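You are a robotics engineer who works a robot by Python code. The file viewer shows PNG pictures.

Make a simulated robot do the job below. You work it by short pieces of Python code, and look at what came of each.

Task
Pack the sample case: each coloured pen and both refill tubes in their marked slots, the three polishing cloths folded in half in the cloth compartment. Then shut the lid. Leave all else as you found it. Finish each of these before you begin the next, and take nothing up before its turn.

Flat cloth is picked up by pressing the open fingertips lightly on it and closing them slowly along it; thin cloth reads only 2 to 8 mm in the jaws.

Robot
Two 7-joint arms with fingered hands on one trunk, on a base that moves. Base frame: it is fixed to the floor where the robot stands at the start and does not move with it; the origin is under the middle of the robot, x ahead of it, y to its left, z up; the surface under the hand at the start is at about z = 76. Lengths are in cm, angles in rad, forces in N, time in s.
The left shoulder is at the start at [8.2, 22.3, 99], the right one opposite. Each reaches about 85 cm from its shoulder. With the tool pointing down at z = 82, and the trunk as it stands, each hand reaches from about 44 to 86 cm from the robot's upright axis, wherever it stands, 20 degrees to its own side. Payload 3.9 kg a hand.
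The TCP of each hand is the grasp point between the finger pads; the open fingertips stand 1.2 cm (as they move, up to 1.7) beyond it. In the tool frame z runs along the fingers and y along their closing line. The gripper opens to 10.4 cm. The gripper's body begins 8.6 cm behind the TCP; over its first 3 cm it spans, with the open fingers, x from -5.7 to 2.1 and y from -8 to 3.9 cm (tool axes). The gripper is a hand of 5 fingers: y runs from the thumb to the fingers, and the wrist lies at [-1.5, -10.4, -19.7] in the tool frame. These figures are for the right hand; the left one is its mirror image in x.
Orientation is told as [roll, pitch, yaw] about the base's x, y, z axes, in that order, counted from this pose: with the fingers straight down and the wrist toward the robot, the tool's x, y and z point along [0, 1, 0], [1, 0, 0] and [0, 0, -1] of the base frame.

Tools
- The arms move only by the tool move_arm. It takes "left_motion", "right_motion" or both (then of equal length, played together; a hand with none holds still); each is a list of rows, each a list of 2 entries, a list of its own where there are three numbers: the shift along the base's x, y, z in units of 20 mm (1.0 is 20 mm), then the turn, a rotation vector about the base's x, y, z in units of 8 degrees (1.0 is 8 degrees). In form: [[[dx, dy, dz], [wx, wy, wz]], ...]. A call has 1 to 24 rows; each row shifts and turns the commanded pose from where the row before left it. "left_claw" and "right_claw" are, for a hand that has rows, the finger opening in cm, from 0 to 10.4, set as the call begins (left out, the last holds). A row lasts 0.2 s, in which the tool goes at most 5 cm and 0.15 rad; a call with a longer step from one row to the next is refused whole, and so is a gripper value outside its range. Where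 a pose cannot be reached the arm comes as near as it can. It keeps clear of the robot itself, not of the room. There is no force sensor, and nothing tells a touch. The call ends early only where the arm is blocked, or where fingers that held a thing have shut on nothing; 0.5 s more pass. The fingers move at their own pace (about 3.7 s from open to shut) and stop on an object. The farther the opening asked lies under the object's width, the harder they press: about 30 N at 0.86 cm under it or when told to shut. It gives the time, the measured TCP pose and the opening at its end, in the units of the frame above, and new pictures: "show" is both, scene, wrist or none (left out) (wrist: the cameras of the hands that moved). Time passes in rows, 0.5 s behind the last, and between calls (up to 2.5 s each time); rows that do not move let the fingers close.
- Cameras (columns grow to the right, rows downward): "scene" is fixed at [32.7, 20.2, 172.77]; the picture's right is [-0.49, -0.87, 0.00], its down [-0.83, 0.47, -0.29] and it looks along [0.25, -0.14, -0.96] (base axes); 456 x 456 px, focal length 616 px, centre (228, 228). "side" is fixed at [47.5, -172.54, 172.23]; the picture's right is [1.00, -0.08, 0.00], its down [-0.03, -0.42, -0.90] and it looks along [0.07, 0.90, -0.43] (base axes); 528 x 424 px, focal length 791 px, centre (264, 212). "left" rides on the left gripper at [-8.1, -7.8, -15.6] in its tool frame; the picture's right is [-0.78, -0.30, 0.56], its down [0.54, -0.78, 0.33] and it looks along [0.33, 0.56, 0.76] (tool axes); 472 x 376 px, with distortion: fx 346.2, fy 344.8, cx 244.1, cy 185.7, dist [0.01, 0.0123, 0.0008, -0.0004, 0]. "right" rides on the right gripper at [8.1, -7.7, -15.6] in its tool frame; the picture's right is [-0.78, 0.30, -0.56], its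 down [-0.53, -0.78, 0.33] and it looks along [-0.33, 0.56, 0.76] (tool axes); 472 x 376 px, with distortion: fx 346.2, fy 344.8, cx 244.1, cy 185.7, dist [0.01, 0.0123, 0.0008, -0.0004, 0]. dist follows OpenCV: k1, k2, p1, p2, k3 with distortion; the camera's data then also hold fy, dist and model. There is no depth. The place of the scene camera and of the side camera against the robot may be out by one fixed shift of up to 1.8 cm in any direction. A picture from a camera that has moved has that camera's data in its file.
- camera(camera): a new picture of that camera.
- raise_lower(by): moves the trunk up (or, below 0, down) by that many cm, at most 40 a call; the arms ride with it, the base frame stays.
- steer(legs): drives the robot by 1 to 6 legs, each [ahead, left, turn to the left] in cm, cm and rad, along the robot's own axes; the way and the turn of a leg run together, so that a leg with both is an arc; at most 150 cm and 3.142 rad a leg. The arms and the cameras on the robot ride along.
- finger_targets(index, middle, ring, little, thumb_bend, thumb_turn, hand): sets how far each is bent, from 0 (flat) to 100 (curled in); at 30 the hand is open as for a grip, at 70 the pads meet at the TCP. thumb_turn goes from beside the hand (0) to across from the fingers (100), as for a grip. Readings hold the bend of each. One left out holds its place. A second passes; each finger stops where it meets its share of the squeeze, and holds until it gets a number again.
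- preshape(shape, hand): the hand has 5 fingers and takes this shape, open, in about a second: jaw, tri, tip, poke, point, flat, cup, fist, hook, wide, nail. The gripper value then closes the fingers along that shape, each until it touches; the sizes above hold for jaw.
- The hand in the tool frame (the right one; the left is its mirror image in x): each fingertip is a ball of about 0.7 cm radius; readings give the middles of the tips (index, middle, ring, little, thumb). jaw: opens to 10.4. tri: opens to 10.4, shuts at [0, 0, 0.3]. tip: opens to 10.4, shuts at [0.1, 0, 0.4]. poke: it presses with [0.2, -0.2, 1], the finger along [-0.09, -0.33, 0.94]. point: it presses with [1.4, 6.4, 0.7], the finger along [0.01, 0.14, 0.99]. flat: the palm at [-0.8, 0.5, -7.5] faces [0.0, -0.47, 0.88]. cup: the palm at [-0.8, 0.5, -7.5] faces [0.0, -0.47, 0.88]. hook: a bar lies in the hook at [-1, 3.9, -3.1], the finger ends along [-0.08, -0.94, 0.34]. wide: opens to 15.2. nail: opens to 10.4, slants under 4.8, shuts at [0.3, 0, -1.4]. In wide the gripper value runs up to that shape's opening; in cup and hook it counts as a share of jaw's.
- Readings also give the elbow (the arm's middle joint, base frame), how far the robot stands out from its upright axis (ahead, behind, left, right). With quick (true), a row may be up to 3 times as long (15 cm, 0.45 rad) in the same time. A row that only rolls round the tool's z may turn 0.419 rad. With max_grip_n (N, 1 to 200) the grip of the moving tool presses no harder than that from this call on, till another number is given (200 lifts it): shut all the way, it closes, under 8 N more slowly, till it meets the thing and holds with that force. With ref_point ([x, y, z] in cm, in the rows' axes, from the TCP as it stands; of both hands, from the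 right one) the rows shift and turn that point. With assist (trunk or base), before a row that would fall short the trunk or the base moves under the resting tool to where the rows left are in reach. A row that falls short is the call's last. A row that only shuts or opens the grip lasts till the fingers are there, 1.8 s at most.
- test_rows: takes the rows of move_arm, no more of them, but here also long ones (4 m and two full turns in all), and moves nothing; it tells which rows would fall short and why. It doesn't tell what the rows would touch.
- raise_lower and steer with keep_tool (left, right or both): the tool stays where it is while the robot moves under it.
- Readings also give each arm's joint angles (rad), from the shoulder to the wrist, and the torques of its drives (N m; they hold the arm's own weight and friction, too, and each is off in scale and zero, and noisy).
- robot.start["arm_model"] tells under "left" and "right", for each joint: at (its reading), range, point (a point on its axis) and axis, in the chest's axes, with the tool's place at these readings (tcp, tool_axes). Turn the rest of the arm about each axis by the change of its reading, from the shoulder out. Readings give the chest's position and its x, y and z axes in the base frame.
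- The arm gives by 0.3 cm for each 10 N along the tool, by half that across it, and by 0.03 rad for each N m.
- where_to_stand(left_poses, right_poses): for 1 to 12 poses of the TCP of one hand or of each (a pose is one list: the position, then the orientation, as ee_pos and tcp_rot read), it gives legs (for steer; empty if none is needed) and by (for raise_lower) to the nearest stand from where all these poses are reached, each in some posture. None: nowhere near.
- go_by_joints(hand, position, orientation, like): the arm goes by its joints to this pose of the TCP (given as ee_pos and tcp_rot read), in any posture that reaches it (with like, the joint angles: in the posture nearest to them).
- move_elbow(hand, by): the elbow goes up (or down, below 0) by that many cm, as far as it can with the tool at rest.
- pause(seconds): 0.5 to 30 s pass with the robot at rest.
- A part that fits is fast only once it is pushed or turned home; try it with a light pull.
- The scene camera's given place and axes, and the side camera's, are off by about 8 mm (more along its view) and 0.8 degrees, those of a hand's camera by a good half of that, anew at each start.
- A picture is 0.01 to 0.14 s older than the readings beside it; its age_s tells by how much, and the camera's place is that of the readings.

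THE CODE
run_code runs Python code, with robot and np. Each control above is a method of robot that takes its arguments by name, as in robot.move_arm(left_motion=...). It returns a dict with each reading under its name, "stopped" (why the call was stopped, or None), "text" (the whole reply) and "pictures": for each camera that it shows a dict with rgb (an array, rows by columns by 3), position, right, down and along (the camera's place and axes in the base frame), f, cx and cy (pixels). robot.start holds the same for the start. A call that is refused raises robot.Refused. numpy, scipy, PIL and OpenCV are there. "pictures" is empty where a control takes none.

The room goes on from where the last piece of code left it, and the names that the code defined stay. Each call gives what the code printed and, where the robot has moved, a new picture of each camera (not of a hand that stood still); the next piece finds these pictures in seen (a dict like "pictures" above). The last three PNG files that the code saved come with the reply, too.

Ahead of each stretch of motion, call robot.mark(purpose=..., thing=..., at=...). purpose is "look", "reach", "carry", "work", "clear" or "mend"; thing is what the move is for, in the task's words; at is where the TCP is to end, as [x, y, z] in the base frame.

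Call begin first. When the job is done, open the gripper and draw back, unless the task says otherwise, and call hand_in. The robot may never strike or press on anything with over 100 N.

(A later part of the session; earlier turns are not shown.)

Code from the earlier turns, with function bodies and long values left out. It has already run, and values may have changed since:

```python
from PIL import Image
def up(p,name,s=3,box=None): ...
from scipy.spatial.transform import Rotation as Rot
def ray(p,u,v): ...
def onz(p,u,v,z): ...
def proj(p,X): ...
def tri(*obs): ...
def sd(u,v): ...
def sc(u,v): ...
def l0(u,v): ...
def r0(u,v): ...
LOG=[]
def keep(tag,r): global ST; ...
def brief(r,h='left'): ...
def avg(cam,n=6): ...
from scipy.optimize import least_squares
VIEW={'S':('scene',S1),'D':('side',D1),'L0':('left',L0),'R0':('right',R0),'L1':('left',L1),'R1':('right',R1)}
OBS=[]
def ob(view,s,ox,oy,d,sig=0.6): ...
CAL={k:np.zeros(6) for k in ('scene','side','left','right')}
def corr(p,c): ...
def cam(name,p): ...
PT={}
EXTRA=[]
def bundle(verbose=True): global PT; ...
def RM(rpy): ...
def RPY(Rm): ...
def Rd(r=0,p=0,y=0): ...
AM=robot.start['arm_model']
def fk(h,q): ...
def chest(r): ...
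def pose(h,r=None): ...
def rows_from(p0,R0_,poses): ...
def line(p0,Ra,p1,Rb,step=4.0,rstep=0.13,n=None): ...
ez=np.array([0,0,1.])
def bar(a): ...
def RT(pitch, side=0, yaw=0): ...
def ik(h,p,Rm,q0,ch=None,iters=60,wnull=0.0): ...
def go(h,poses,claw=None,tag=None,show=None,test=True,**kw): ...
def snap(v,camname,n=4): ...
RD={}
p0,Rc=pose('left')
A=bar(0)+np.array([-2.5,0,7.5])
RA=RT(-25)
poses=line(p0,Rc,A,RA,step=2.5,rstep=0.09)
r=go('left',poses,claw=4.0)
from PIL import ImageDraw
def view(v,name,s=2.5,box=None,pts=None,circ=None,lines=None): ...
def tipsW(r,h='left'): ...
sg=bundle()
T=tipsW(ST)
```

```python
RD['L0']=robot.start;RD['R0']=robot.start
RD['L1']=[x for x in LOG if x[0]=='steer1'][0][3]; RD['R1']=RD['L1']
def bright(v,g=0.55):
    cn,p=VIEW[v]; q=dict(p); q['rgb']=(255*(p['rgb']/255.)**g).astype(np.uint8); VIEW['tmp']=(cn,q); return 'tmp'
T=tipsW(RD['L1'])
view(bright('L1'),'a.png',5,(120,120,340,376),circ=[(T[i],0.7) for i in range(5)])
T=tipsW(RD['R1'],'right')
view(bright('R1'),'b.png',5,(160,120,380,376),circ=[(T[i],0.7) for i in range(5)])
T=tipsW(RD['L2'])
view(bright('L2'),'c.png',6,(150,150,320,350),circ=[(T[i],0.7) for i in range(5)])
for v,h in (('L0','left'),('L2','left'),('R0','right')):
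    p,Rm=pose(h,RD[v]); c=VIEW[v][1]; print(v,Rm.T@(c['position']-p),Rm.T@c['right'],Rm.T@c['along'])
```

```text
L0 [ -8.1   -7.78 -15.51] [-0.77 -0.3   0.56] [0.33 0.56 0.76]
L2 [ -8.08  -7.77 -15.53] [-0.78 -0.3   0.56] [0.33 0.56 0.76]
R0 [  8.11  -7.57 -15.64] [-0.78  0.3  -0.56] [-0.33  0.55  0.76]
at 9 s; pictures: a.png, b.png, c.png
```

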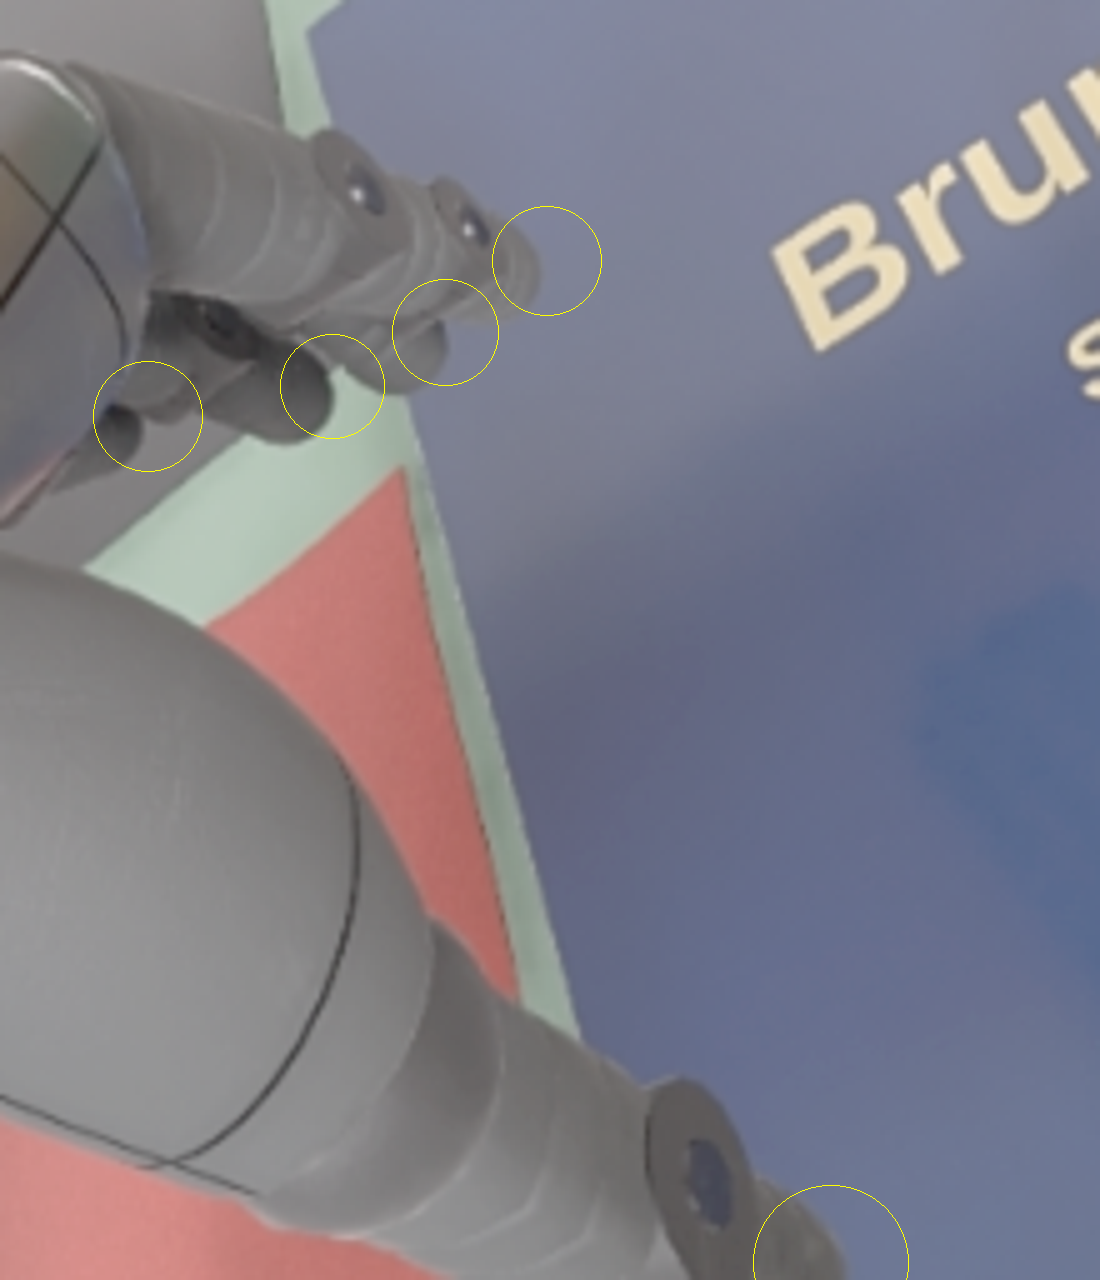

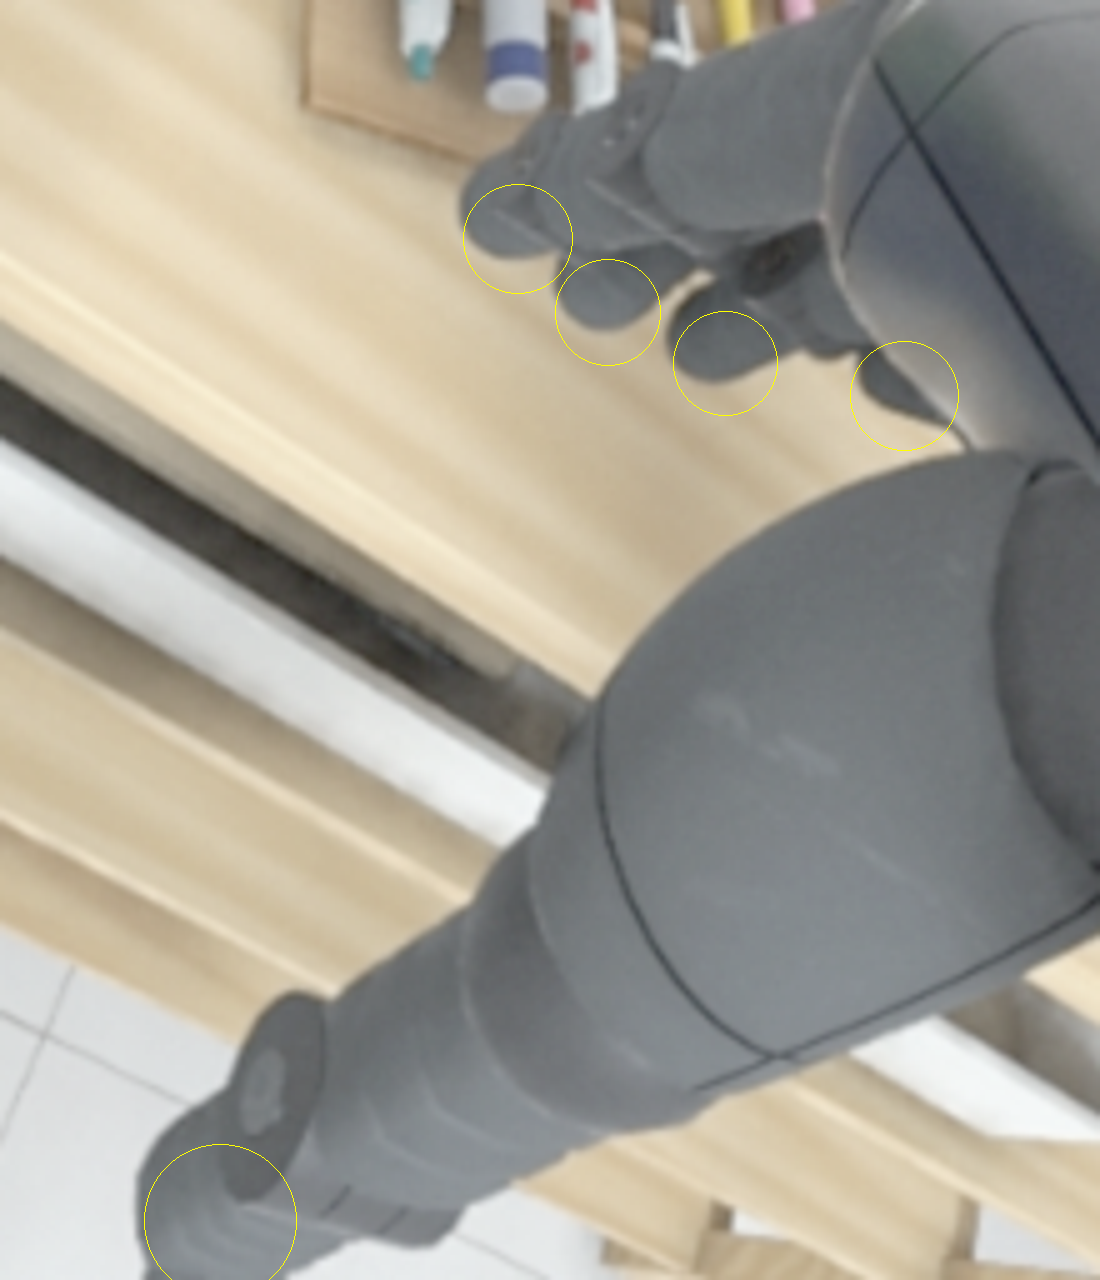

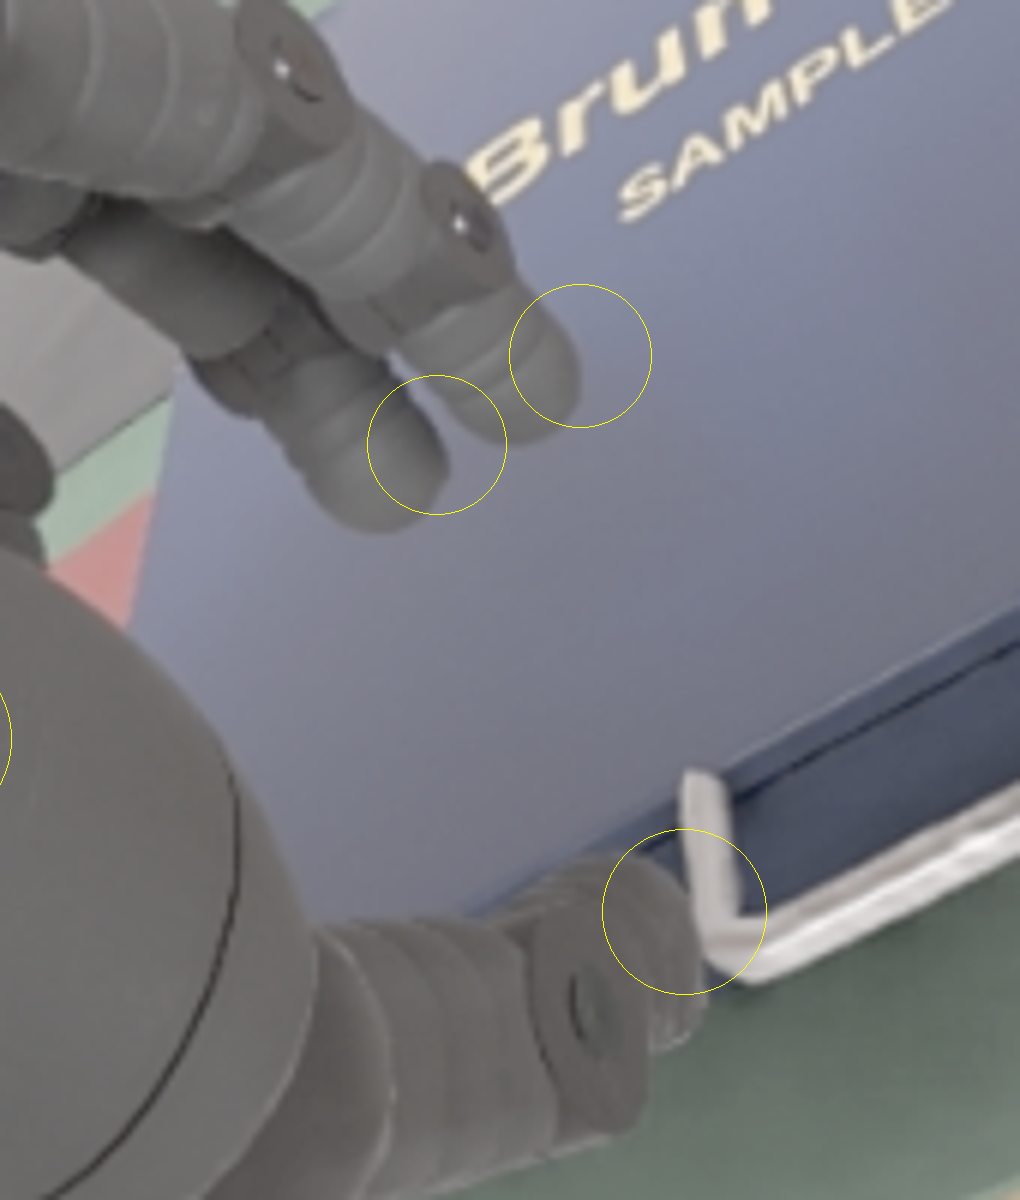

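```python
TIPOBS=[]
def obt(v,s,ox,oy,d,sig=1.0):
    h=VIEW[v][0]; T=tipsW(RD[v],h)
    for i,(u,w) in d.items(): TIPOBS.append((v,T[i],ox+u/s,oy+w/s,sig))
obt('L1',5,120,120,{0:(488,272),1:(396,343),2:(284,394)},1.2)
obt('L2',6,150,150,{0:(514,378),1:(382,466),4:(622,937)},1.2)
obt('R1',5,160,120,{0:(513,205),1:(606,280),2:(718,333)},1.2)
def bundle(verbose=True):
    from collections import Counter
    cnt=Counter(o[1] for o in OBS); names=[n for n in cnt if cnt[n]>1]
    obs=[o for o in OBS if cnt[o[1]]>1]
    for n in names:
        if n not in PT: PT[n]=tri(*[(cam(*VIEW[o[0]]),o[2],o[3]) for o in obs if o[1]==n])[0]
    cams=list(CAL); idx={n:i for i,n in enumerate(names)}
    byv={}
    for o in obs: byv.setdefault(o[0],[]).append(o)
    vs=[v for v in byv if VIEW[v][0] in('left','right')]
    x0=np.concatenate([CAL[c] for c in cams]+[VC.get(v,np.zeros(6)) for v in vs]+[PT[n] for n in names])
    pri={'scene':[1.2]*3+[0.014]*3,'side':[1.2]*3+[0.014]*3,'left':[0.45]*3+[0.008]*3,'right':[0.45]*3+[0.008]*3}
    off=24+6*len(vs)
    def res(x,detail=False):
        X=x[off:].reshape(-1,3); out=[];det=[]
        for v,os_ in byv.items():
            cn,p=VIEW[v]; c=x[6*cams.index(cn):6*cams.index(cn)+6]
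            if v in vs: c=c+x[24+6*vs.index(v):30+6*vs.index(v)]
            uv=proj(corr(p,c),X[[idx[o[1]] for o in os_]])
            e=(uv-np.array([[o[2],o[3]] for o in os_]))
            det+= [(v,o[1],ee) for o,ee in zip(os_,e)]
            out.append((e/np.array([[o[4]] for o in os_])).ravel())
        for v in set(t[0] for t in TIPOBS):
            ts=[t for t in TIPOBS if t[0]==v]; cn,p=VIEW[v]; c=x[6*cams.index(cn):6*cams.index(cn)+6]
            e=proj(corr(p,c),[t[1] for t in ts])-np.array([[t[2],t[3]] for t in ts]); det+=[(v,'tip',ee) for ee in e]
            out.append((e/np.array([[t[4]] for t in ts])).ravel())
        for i,c in enumerate(cams): out.append(x[6*i:6*i+6]/np.array(pri[c]))
        out.append(x[24:off]/np.tile([0.07]*3+[0.002]*3,len(vs)))
        Pd={n:X[idx[n]] for n in names}
        for f in EXTRA: out.append(np.atleast_1d(f(Pd)))
        return det if detail else np.concatenate(out)
    s=least_squares(res,x0,loss='soft_l1',f_scale=2.0,x_scale='jac',max_nfev=30)
    for i,c in enumerate(cams): CAL[c]=s.x[6*i:6*i+6]
    for i,v in enumerate(vs): VC[v]=s.x[24+6*i:30+6*i]
    for n in names: PT[n]=s.x[off:].reshape(-1,3)[idx[n]]
    cov=np.linalg.pinv(s.jac.T@s.jac); sd_=np.sqrt(np.diag(cov))
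    if verbose:
        for i,c in enumerate(cams): print(c,CAL[c][:3],np.degrees(CAL[c][3:]),'+-',sd_[6*i:6*i+3],np.degrees(sd_[6*i+3:6*i+6]))
        det=res(s.x,True); print('rms',np.sqrt(np.mean([e@e for _,_,e in det])))
        for v,n,e in det:
            if np.linalg.norm(e)>1.5: print('  big',v,n,e)
    return {n:sd_[off:].reshape(-1,3)[idx[n]] for n in names}
VC={}
ob('R2',4,0,20,dict(c_br=(546,237),wt_fl=(767,45),o_c=(68,322),rk_fl=(700,349),rk_nl=(670,657),rk_nr=(1221,786),wt_nl=(309,677),teal_tip=(763,369),red_tip=(872,409),black_tip=(925,428),yellow_tip=(976,447),pink_tip=(1023,467),teal_btn=(743,635),yellow_btn=(975,695),pink_btn=(1025,707),green_btn=(1122,731),purple_btn=(1167,741),orange_btn=(1209,751)),0.7)
sg=bundle()
for n in PT: print(n,PT[n],sg[n])
c=cam(*VIEW['L2']); zb=PT['h_r_root'][2]
for uv in [(560,685),(740,594),(940,487)]: print(onz(c,170+uv[0]/5,170+uv[1]/5,zb))
print([onz(c,u/2.5,v/2.5,PT['c_br'][2]) for u,v in [(1180,412),(640,716)]])
```

```text
scene [-0.11 -1.95  2.23] [-0.06  0.92 -1.37] +- [0.59 0.63 0.22] [0.37 0.36 0.15]
side [0.43 0.48 0.32] [ 0.53  0.14 -0.05] +- [0.74 0.62 0.76] [0.16 0.2  0.18]
left [ 0.68 -0.24  0.09] [ 0.79 -0.23  0.08] +- [0.09 0.09 0.13] [0.21 0.22 0.16]
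right [-0.25  0.41 -0.04] [-0.19  0.09 -0.41] +- [0.09 0.09 0.14] [0.19 0.18 0.15]
rms 0.5443556967158164
  big R2 wt_fl [ 1.59 -0.24]
  big L1 tip [1.95 0.19]
teal_tip [65.97 17.33 77.75] [0.14 0.11 0.16]
red_tip [68.9  12.22 77.75] [0.15 0.11 0.17]
black_tip [70.42  9.51 77.74] [0.15 0.11 0.17]
yellow_tip [71.96  6.94 77.73] [0.17 0.11 0.18]
pink_tip [73.45  4.34 77.74] [0.17 0.12 0.18]
green_tip [76.37 -0.85 77.75] [0.17 0.13 0.17]
purple_tip [77.89 -3.46 77.75] [0.18 0.13 0.17]
orange_tip [79.25 -5.98 77.76] [0.19 0.14 0.17]
teal_btn [53.94 10.36 78.  ] [0.12 0.09 0.18]
yellow_btn [59.87 -0.06 78.  ] [0.14 0.1  0.21]
pink_btn [61.41 -2.65 77.87] [0.15 0.11 0.23]
green_btn [64.36 -7.83 77.98] [0.15 0.11 0.19]
purple_btn [ 65.85 -10.42  78.03] [0.16 0.12 0.2 ]
orange_btn [ 67.31 -12.91  77.99] [0.17 0.12 0.2 ]
rk_nl [51.77 12.12 76.57] [0.11 0.09 0.16]
rk_nr [ 67.61 -15.43  76.57] [0.16 0.13 0.16]
rk_fl [65.38 19.91 76.58] [0.15 0.11 0.16]
rk_fr [81.42 -7.41 76.58] [0.2  0.15 0.16]
c_br [61.39 27.39 80.05] [0.13 0.11 0.14]
wt_fl [85.21 28.25 75.91] [0.22 0.16 0.18]
wt_nl [41.64 21.8  75.92] [0.11 0.1  0.18]
o_c [44.89 34.75 80.08] [0.12 0.11 0.14]
c_br_low [61.43 27.28 76.44] [0.16 0.21 0.26]
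c_bl [56.68 60.83 80.03] [0.21 0.22 0.15]
grey_br [74.93 66.78 76.17] [0.29 0.28 0.24]
h_r_root [26.54 35.47 79.87] [0.22 0.13 0.23]
h_l_root [25.45 43.35 79.85] [0.23 0.22 0.26]
[22.64 41.84 79.87]
[23.04 38.83 79.87]
[23.54 35.76 79.87]
[array([27.77, 27.02, 80.05]), array([25.18, 44.24, 80.05])]
at 9 s; pictures: none, as the robot has not moved
```

```python
CY=np.radians(8.1); ex=np.array([np.cos(CY),np.sin(CY),0]); ey=np.array([-np.sin(CY),np.cos(CY),0])
HG=np.array([59.03,44.1,79.7]); RH=36.3
def bar(a): a=np.radians(a+0.15); return HG+RH*(-np.cos(a)*ex+np.sin(a)*ez)
RG=RT(-48); A=bar(0)-2.5*RG[:,2]
robot.mark(purpose='reach',thing='the handle of the lid',at=list(bar(0)))
r=go('left',line(*pose('left'),A,RG,step=1.6,rstep=0.09),claw=2.4); brief(r); print(r['left_fingertips'])
snap('L3','left'); T=tipsW(ST)
view('L3','a.png',4,(150,130,420,376),circ=[(T[i],0.7) for i in (0,1,4)],pts=[bar(0),PT['h_r_root'],PT['h_l_root']],lines=[[bar(0)-3*ey,bar(0)+3*ey]])
```

```text
stopped None t 10.6 left [21.22, 38.77, 81.48] [0.005, -0.836, 0.134] w 2.24 elbow [-10.7, 64.2, 96.3] base [-21.12, 20.7, 0.157]
[[-0.82, 1.8, 0.42], [0.97, 1.81, 0.44], [2.48, -0.76, -5.62], [3.81, -0.76, -6.18], [0.01, -1.66, 0.2]]
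at 11 s; pictures: scene, left, side, a.png
```

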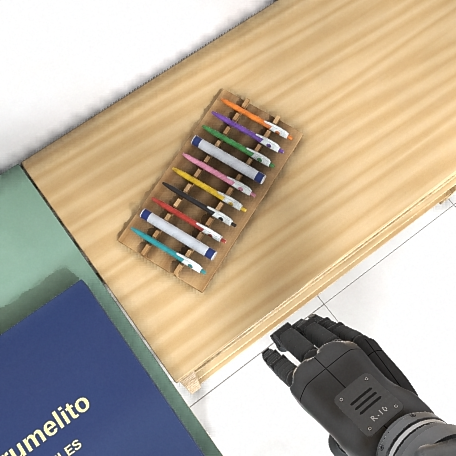

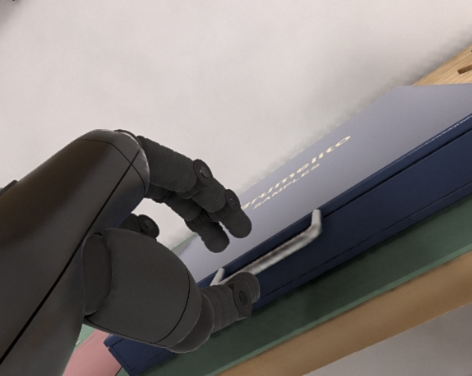

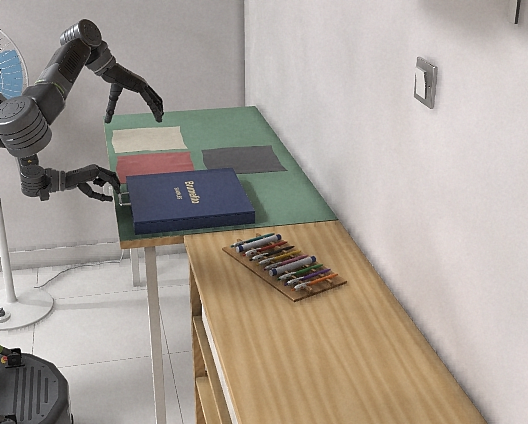

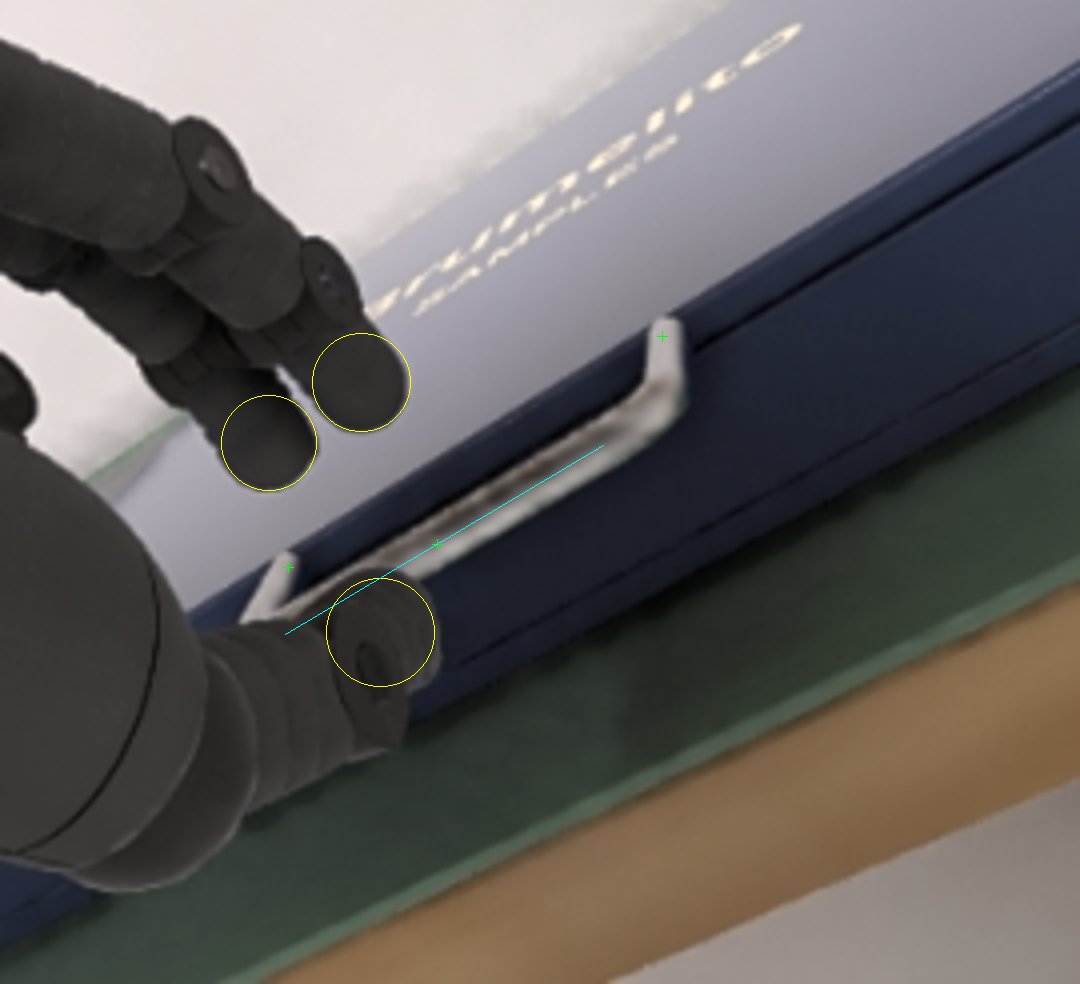

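```python
def hold(h,n,claw,**kw):
    return keep('hold',robot.move_arm(**{h+'_motion':[[[0,0,0],[0,0,0]]]*n,h+'_claw':claw},**kw))
def lidpose(a,pitch,d=0.25): Rm=RT(pitch); return (bar(a)+d*Rm[:,2],Rm)
G=lidpose(0,-48)
r=go('left',line(*pose('left'),*G,step=1.0)); brief(r)
robot.mark(purpose='work',thing='the lid of the sample case',at=list(bar(48)))
r=hold('left',1,0,max_grip_n=12); brief(r); print(r['left_fingertips'])
snap('L4','left'); view(bright('L4'),'a.png',4,(150,130,420,376))
if 0.2<r['left_grip_width']<1.2:
    angs=[1,3,6,10,14,18,22,26,30,34,38,42,45,47,48]
    r=go('left',[lidpose(a,-48+min(a,30)*0.4) for a in angs]); brief(r); print(r['left_fingertips'])
```

```text
stopped None t 11.6 left [23.29, 38.96, 79.59] [0.0, -0.839, 0.147] w 2.34 elbow [-10.0, 63.2, 95.8] base [-21.12, 20.7, 0.157]
stopped None t 13.5 left [23.43, 39.1, 79.51] [0.0, -0.838, 0.147] w 0.0 elbow [-10.0, 63.2, 95.8] base [-21.11, 20.7, 0.157]
[[-0.99, 0.56, 0.41], [0.9, 0.34, 0.37], [2.47, -0.67, -6.13], [3.58, -0.77, -6.68], [-0.04, -0.76, 0.26]]
at 13 s; pictures: scene, left, side, a.png
```

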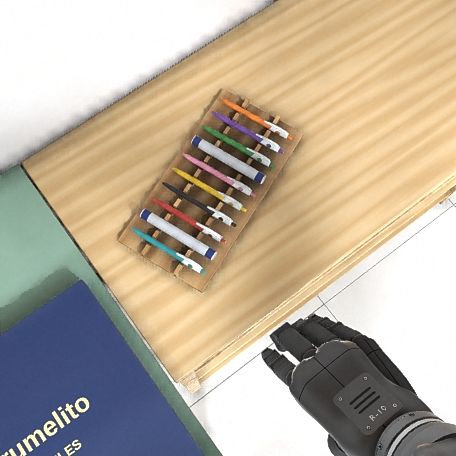

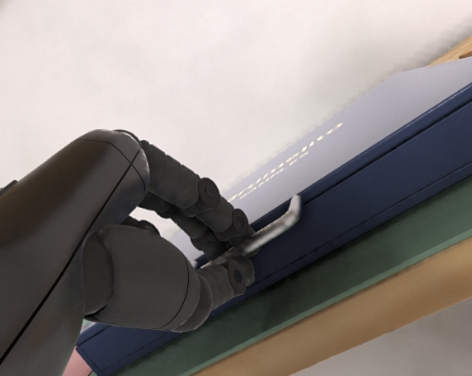

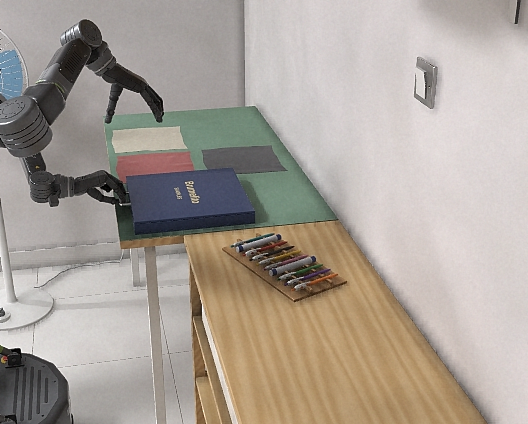

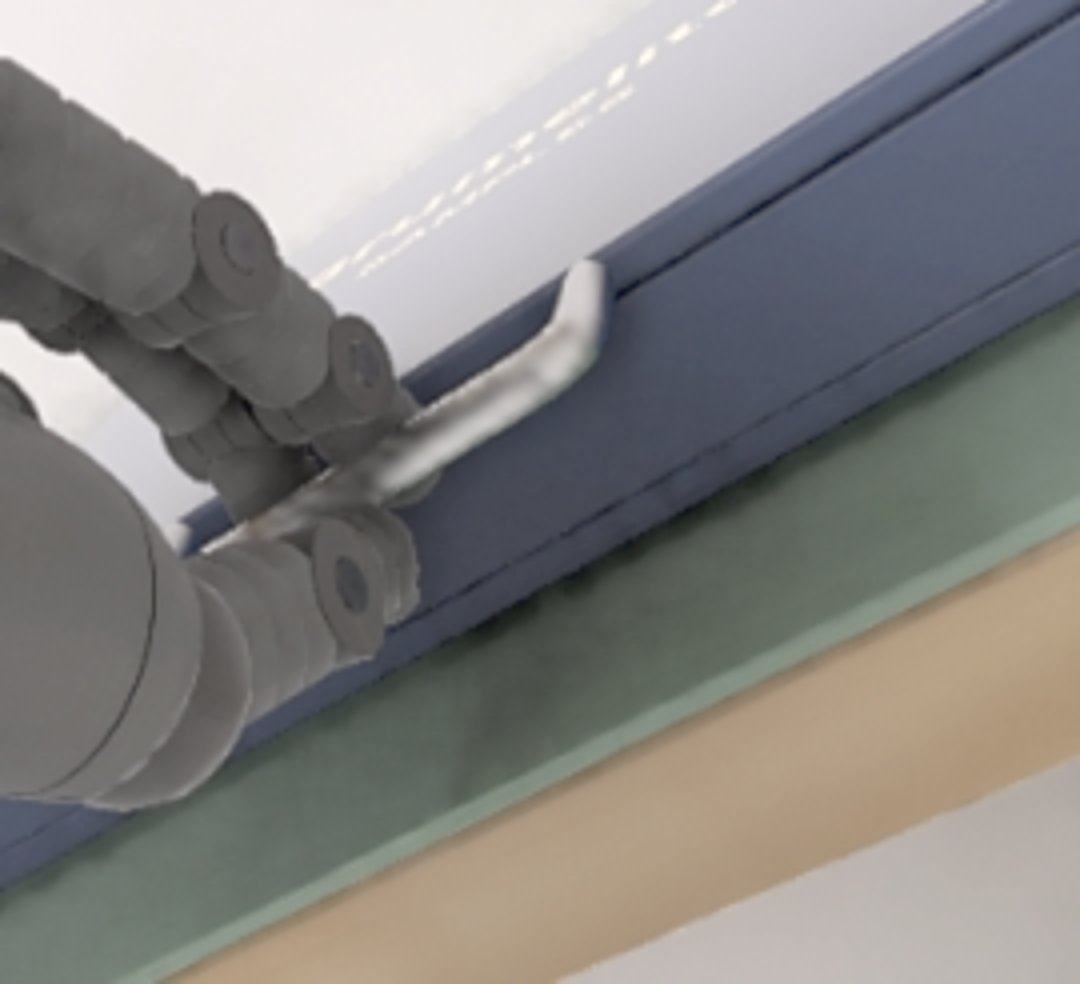

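```python
snap('S4','scene'); snap('D4','side')
view('S4','a.png',8,(0,265,150,400),pts=[PT['c_br'],PT['o_c']])
T=tipsW(ST)
view(bright('L4'),'b.png',4,(150,130,420,376),circ=[(T[i],0.7) for i in (0,1,4)],pts=[bar(0),PT['h_r_root'],PT['h_l_root']],lines=[[bar(0)-3*ey,bar(0)+3*ey]])
view('D4','c.png',7,(100,150,270,260),pts=[PT['c_br'],PT['c_bl'],PT['o_c']])
```

```text
at 13 s; pictures: a.png, b.png, c.png
```

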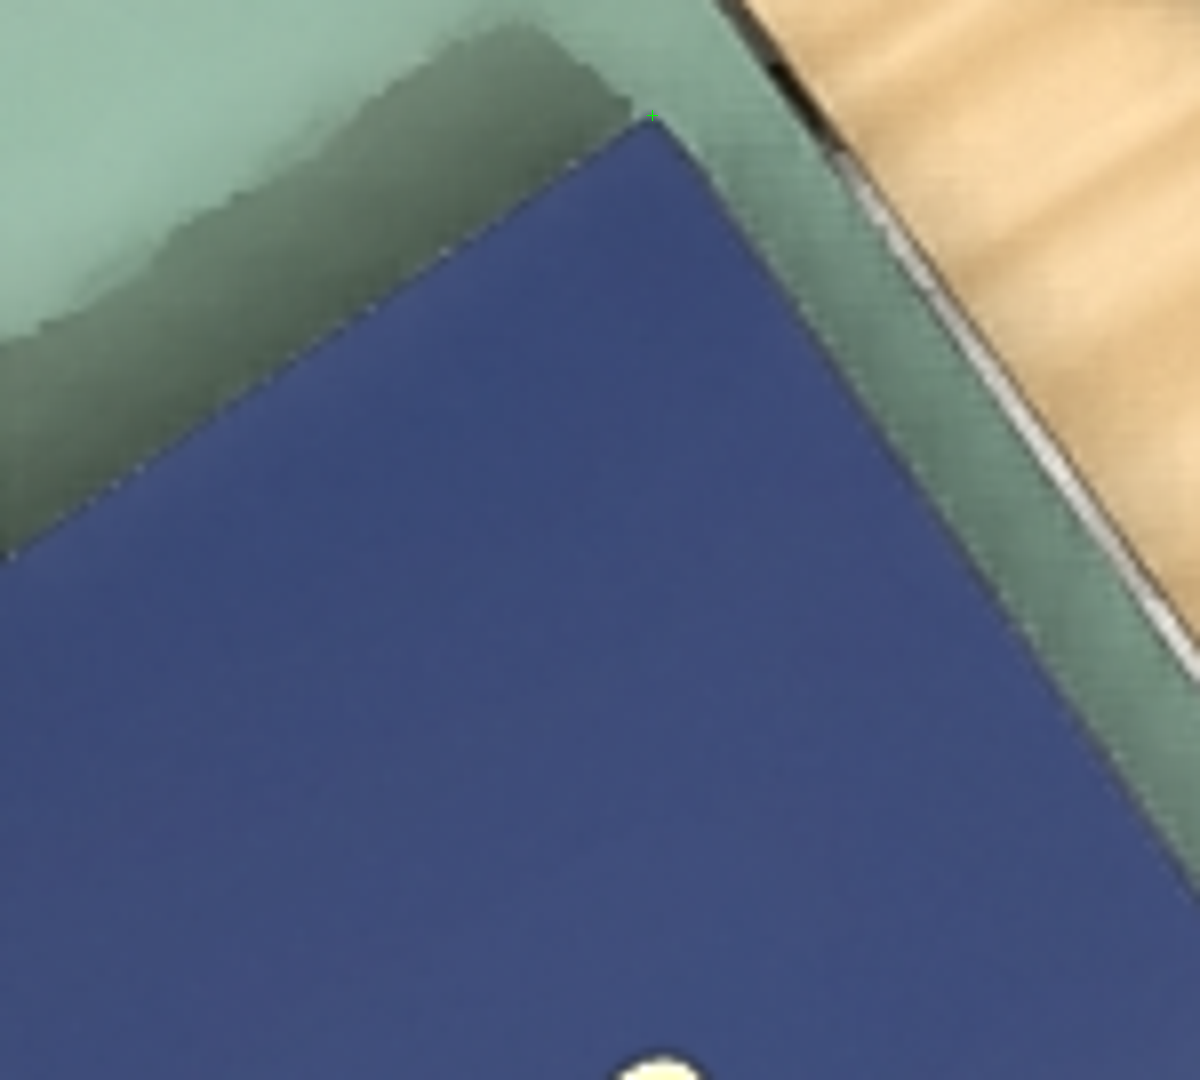

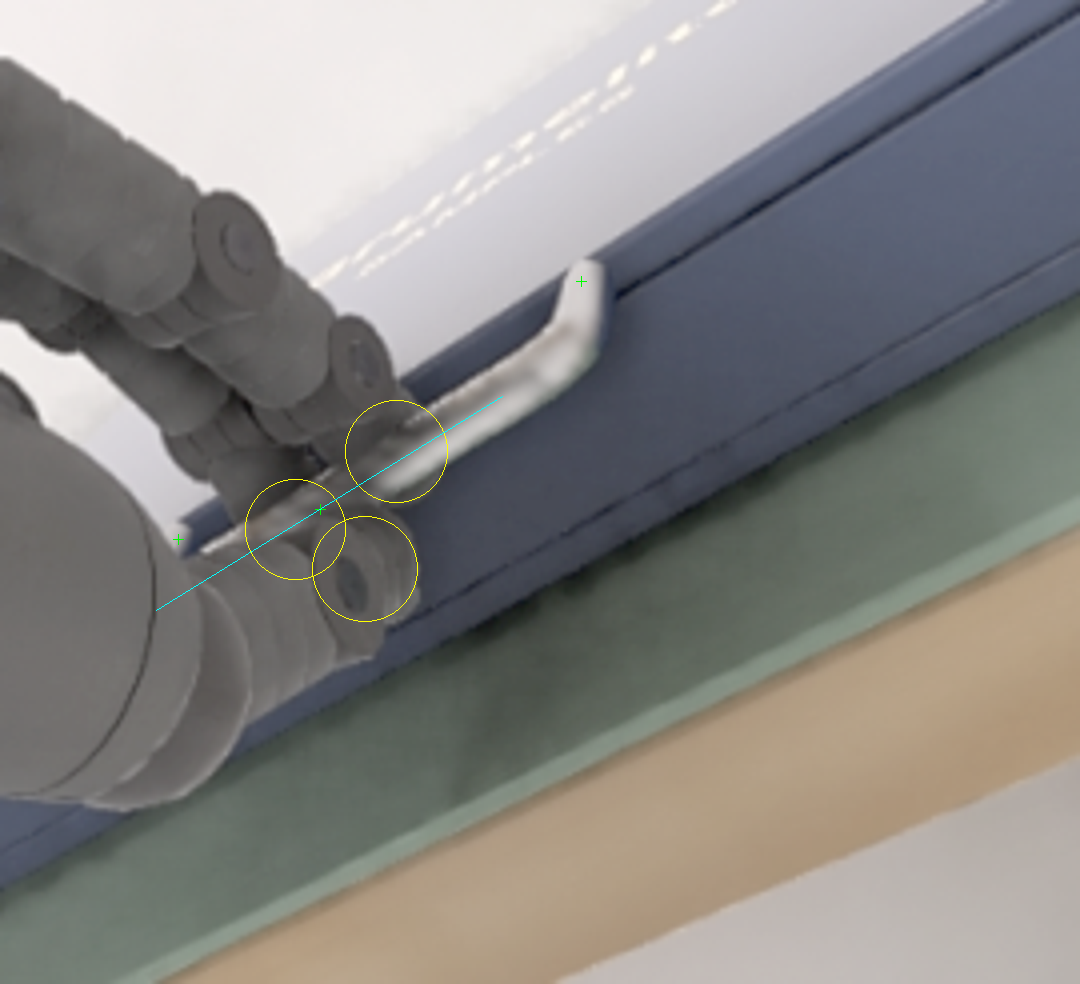

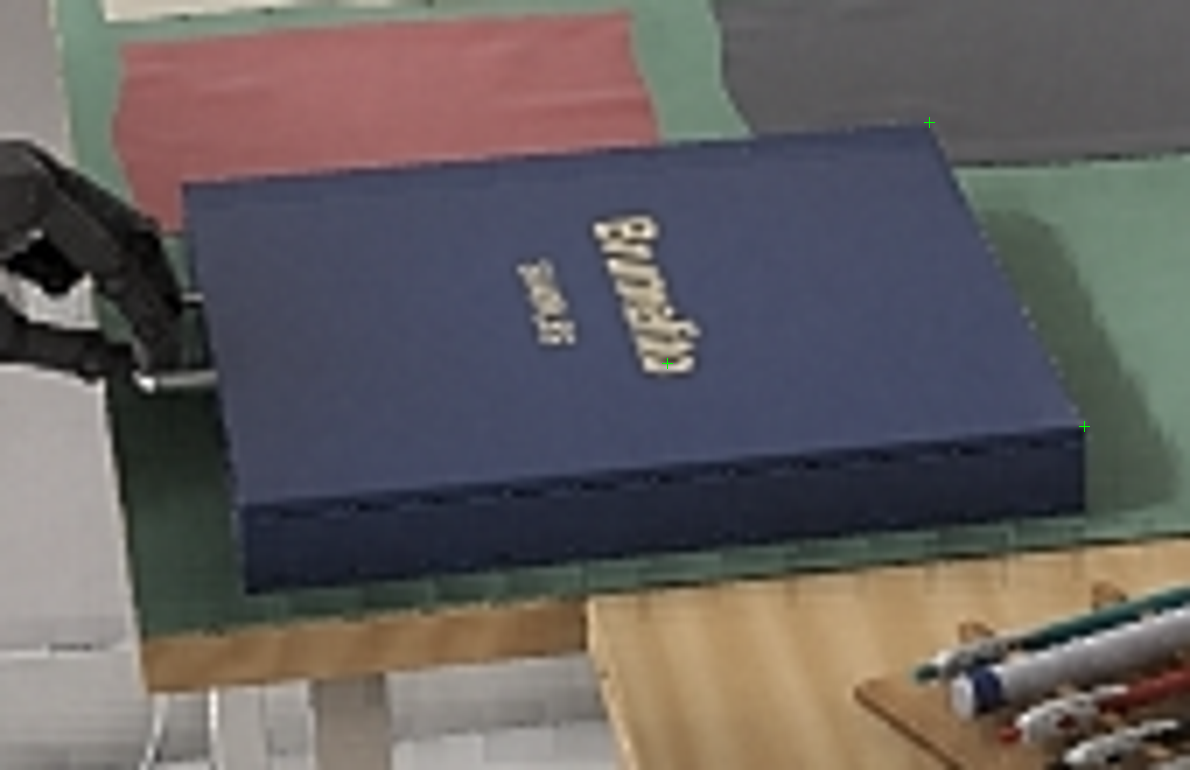

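```python
angs=[1,3,6,10,14,18,22,26,30,34,38,42,46,49,51,52]
r=go('left',[lidpose(a,-48+a*0.2,0.5) for a in angs]); brief(r); print(r['left_fingertips'],r['left_joint torques'])
snap('L5','left');snap('D5','side');snap('R5','right')
def lidlines(a):
    a=np.radians(a); u=-np.cos(a)*ex+np.sin(a)*ez
    return [[HG-16.9*ey,HG-16.9*ey+33.3*u,HG+16.9*ey+33.3*u,HG+16.9*ey]]
view('D5','a.png',4.5,(60,40,310,260),lines=lidlines(52))
view('R5','b.png',2.5)
```

```text
stopped None t 17.1 left [37.26, 41.07, 107.54] [0.0, -0.653, 0.147] w 0.0 elbow [1.0, 64.4, 109.7] base [-21.12, 20.7, 0.157]
[[-0.85, 0.5, 0.41], [0.92, 0.32, 0.34], [2.51, -0.57, -6.6], [3.7, -0.5, -7.0], [0.01, -0.54, 0.2]] [19.0, -0.92, 8.91, 3.16, -1.74, 1.13, 0.12]
at 17 s; pictures: scene, left, side, a.png, b.png
```

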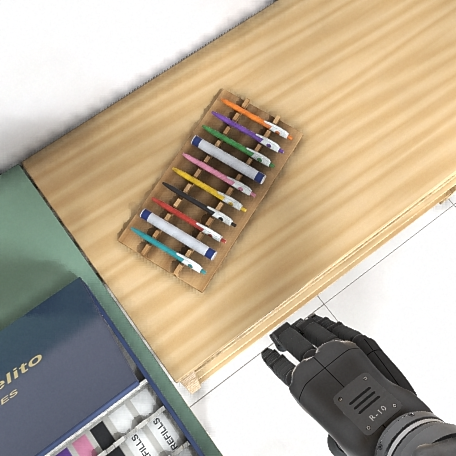

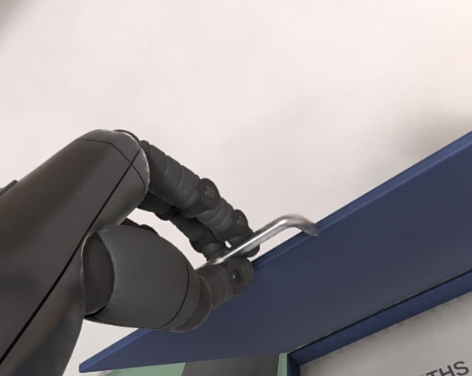

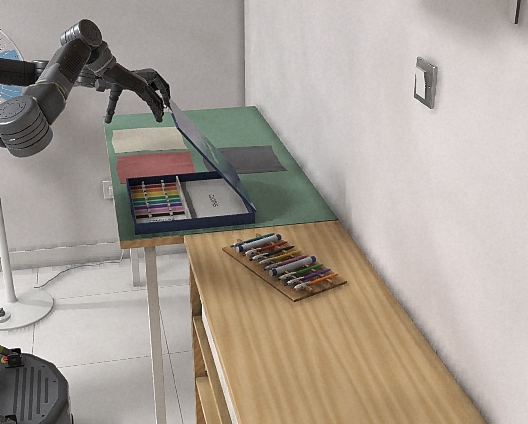

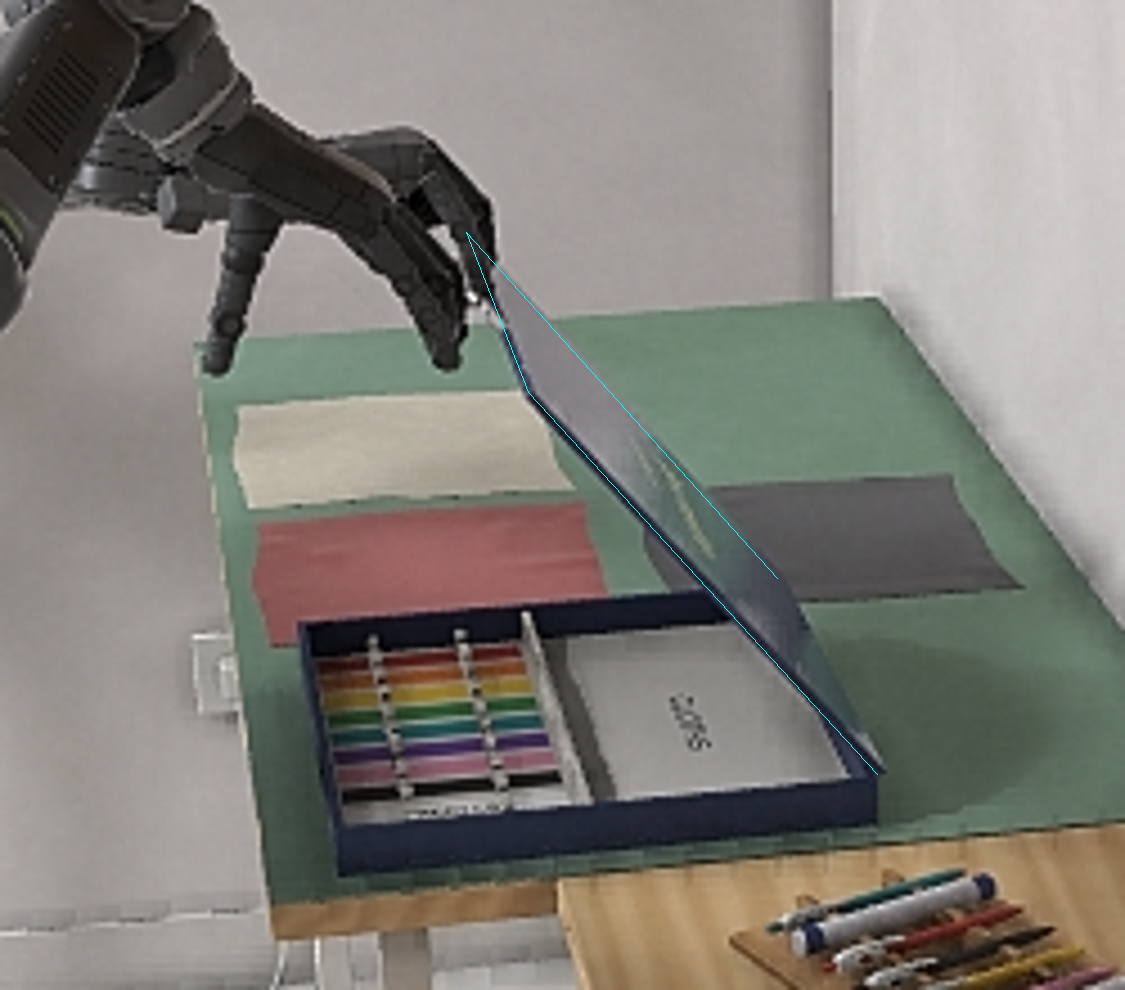

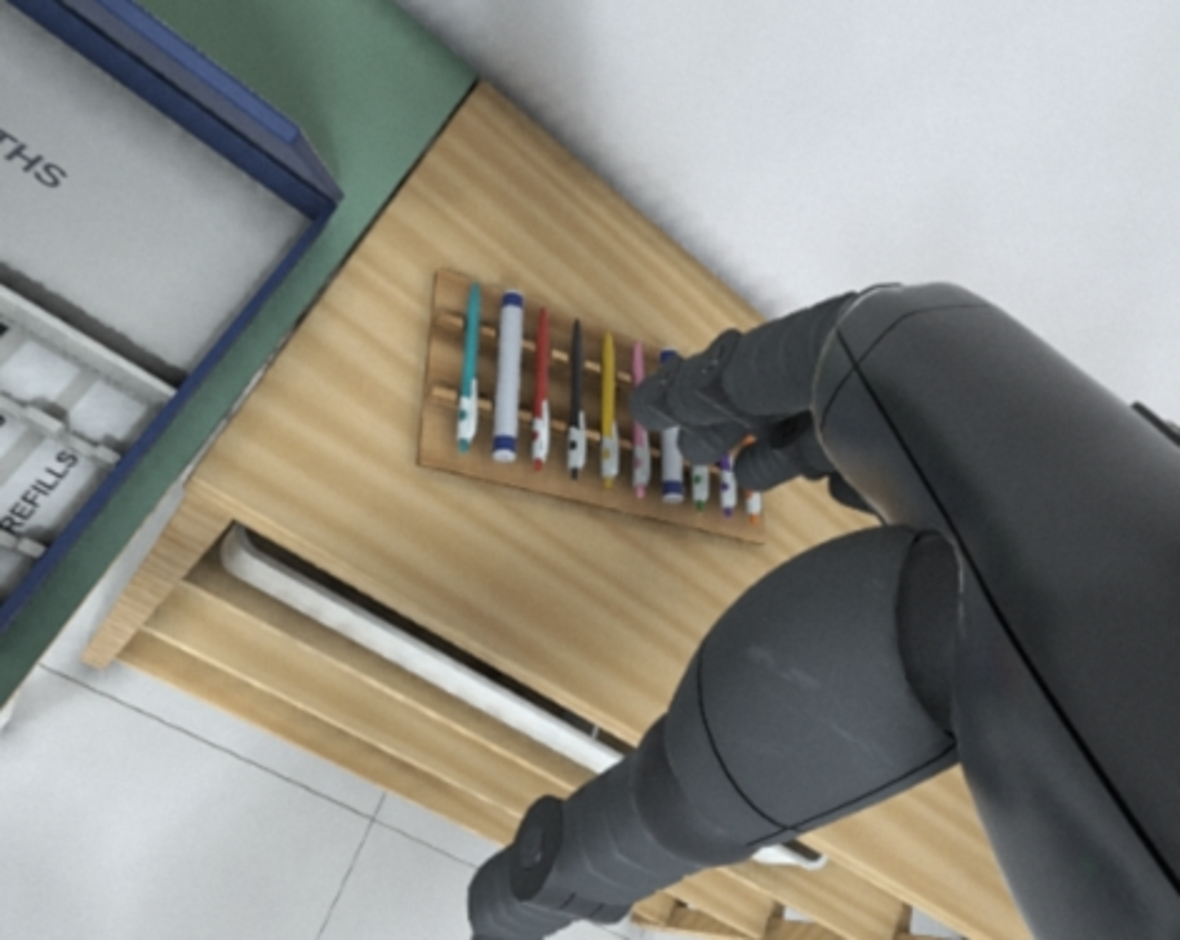

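```python
def chest_at(x,y,hd,up_):
    t=up_/18.; cx=4.46+(-1.6-4.46)*t; cz=99.94+18.67*t; pit=np.radians(14.76+(1.89-14.76)*t)
    Rz=Rot.from_euler('z',hd).as_matrix()
    return np.array([x,y,0])+Rz@np.array([cx,0.35,cz]), Rz@Rot.from_euler('y',pit).as_matrix()
PD=np.radians(30.2)
def rackpt(i): return np.array([59.95,13.85,78.1])+i*3.0*np.array([np.sin(PD),-np.cos(PD),0])
def slotpt(j): return HG*[1,1,0]-25.2*ex+(13.7-3.05*j)*ey+[0,0,78.2]
def study(h,x,y,hd,up_,tilt=0):
    ch=chest_at(x,y,np.radians(hd),up_); q=np.array(AM[h]['at']); rg=np.array(AM[h]['range']); out=[]
    ya,yb=(-59.8,-81.9) if h=='left' else (120.2,98.1)
    for p,yw in [(rackpt(0),ya),(rackpt(9),ya),(rackpt(9)+[0,0,6],ya),(slotpt(9)+[0,0,6],yb),(slotpt(9),yb),(slotpt(0),yb),(slotpt(0)+[0,0,6],yb)]:
        q,ep,er,pts=ik(h,p,Rd(0,0,yw),q,ch)
        out.append((ep+er*20,np.minimum(q-rg[:,0],rg[:,1]-q).min(),np.linalg.norm(pts[5]-pts[1]),pts[3]))
    return out
import itertools,time
t0=time.time()
for h,xs,ys,hs in [('left',(0,6,12),(-8,0,8),(-30,-15,0)),('right',(0,6,12),(-8,0,8),(30,45,60))]:
    res=[]
    for x,y,hd,u in itertools.product(xs,ys,hs,(6,18)):
        o=study(h,x,y,hd,u); d=[a[2] for a in o]
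        res.append((round(max(a[0] for a in o),2),round(min(a[1] for a in o),2),round(min(d),1),round(max(d),1),x,y,hd,u))
    res.sort(key=lambda a:(a[0]>0.1,-a[1]))
    print(h,time.time()-t0); [print(a) for a in res[:14]]
```

```text
left 1.5182673931121826
(np.float64(0.01), np.float64(0.35), np.float64(33.1), np.float64(59.7), 6, -8, 0, 6)
(np.float64(0.02), np.float64(0.27), np.float64(31.1), np.float64(54.8), 6, -8, -15, 6)
(np.float64(0.01), np.float64(0.26), np.float64(35.0), np.float64(59.5), 0, -8, -15, 6)
(np.float64(0.01), np.float64(0.22), np.float64(29.8), np.float64(61.7), 0, 0, -15, 6)
(np.float64(0.02), np.float64(0.22), np.float64(34.8), np.float64(60.9), 12, -8, 0, 18)
(np.float64(0.02), np.float64(0.2), np.float64(29.2), np.float64(57.5), 6, 0, -30, 18)
(np.float64(0.02), np.float64(0.2), np.float64(29.1), np.float64(54.0), 12, -8, 0, 6)
(np.float64(0.02), np.float64(0.19), np.float64(33.1), np.float64(62.8), 0, 0, -30, 18)
(np.float64(0.02), np.float64(0.17), np.float64(28.2), np.float64(62.1), 6, 0, 0, 6)
(np.float64(0.01), np.float64(0.14), np.float64(28.6), np.float64(55.9), 0, 0, -30, 6)
(np.float64(0.01), np.float64(0.13), np.float64(27.1), np.float64(57.8), 12, 0, -15, 18)
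(np.float64(0.01), np.float64(0.1), np.float64(28.1), np.float64(53.6), 12, -8, -15, 6)
(np.float64(0.02), np.float64(0.1), np.float64(26.2), np.float64(52.3), 12, 0, -30, 18)
(np.float64(0.03), np.float64(0.09), np.float64(34.9), np.float64(58.7), 0, -8, -30, 6)
code11:16: RuntimeWarning: divide by zero encountered in scalar divide
  dq*=min(1,0.3/np.abs(dq).max()); q=np.clip(q+dq,rg[:,0]+0.03,rg[:,1]-0.03)
right 5.8882341384887695
(np.float64(19.71), np.float64(0.03), np.float64(56.6), np.float64(63.1), 0, -8, 30, 6)
(np.float64(40.99), np.float64(0.03), np.float64(62.5), np.float64(63.1), 0, -8, 30, 18)
(np.float64(24.43), np.float64(0.03), np.float64(41.9), np.float64(63.1), 0, -8, 45, 6)
(np.float64(18.49), np.float64(0.03), np.float64(61.5), np.float64(63.1), 0, -8, 45, 18)
(np.float64(19.77), np.float64(0.03), np.float64(34.9), np.float64(58.7), 0, -8, 60, 6)
(np.float64(22.53), np.float64(0.03), np.float64(57.5), np.float64(63.1), 0, -8, 60, 18)
(np.float64(24.96), np.float64(0.03), np.float64(42.6), np.float64(63.1), 0, 0, 30, 6)
(np.float64(19.41), np.float64(0.03), np.float64(58.3), np.float64(63.1), 0, 0, 30, 18)
(np.float64(25.38), np.float64(0.03), np.float64(34.0), np.float64(61.1), 0, 0, 45, 6)
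(np.float64(23.38), np.float64(0.03), np.float64(58.8), np.float64(63.1), 0, 0, 45, 18)
(np.float64(11.69), np.float64(0.03), np.float64(28.2), np.float64(59.8), 0, 0, 60, 6)
(np.float64(23.96), np.float64(0.03), np.float64(35.3), np.float64(59.9), 0, 0, 60, 18)
(np.float64(38.54), np.float64(0.03), np.float64(39.6), np.float64(63.1), 0, 8, 30, 6)
(np.float64(23.65), np.float64(0.03), np.float64(63.1), np.float64(63.1), 0, 8, 30, 18)
at 17 s; pictures: none, as the robot has not moved
```

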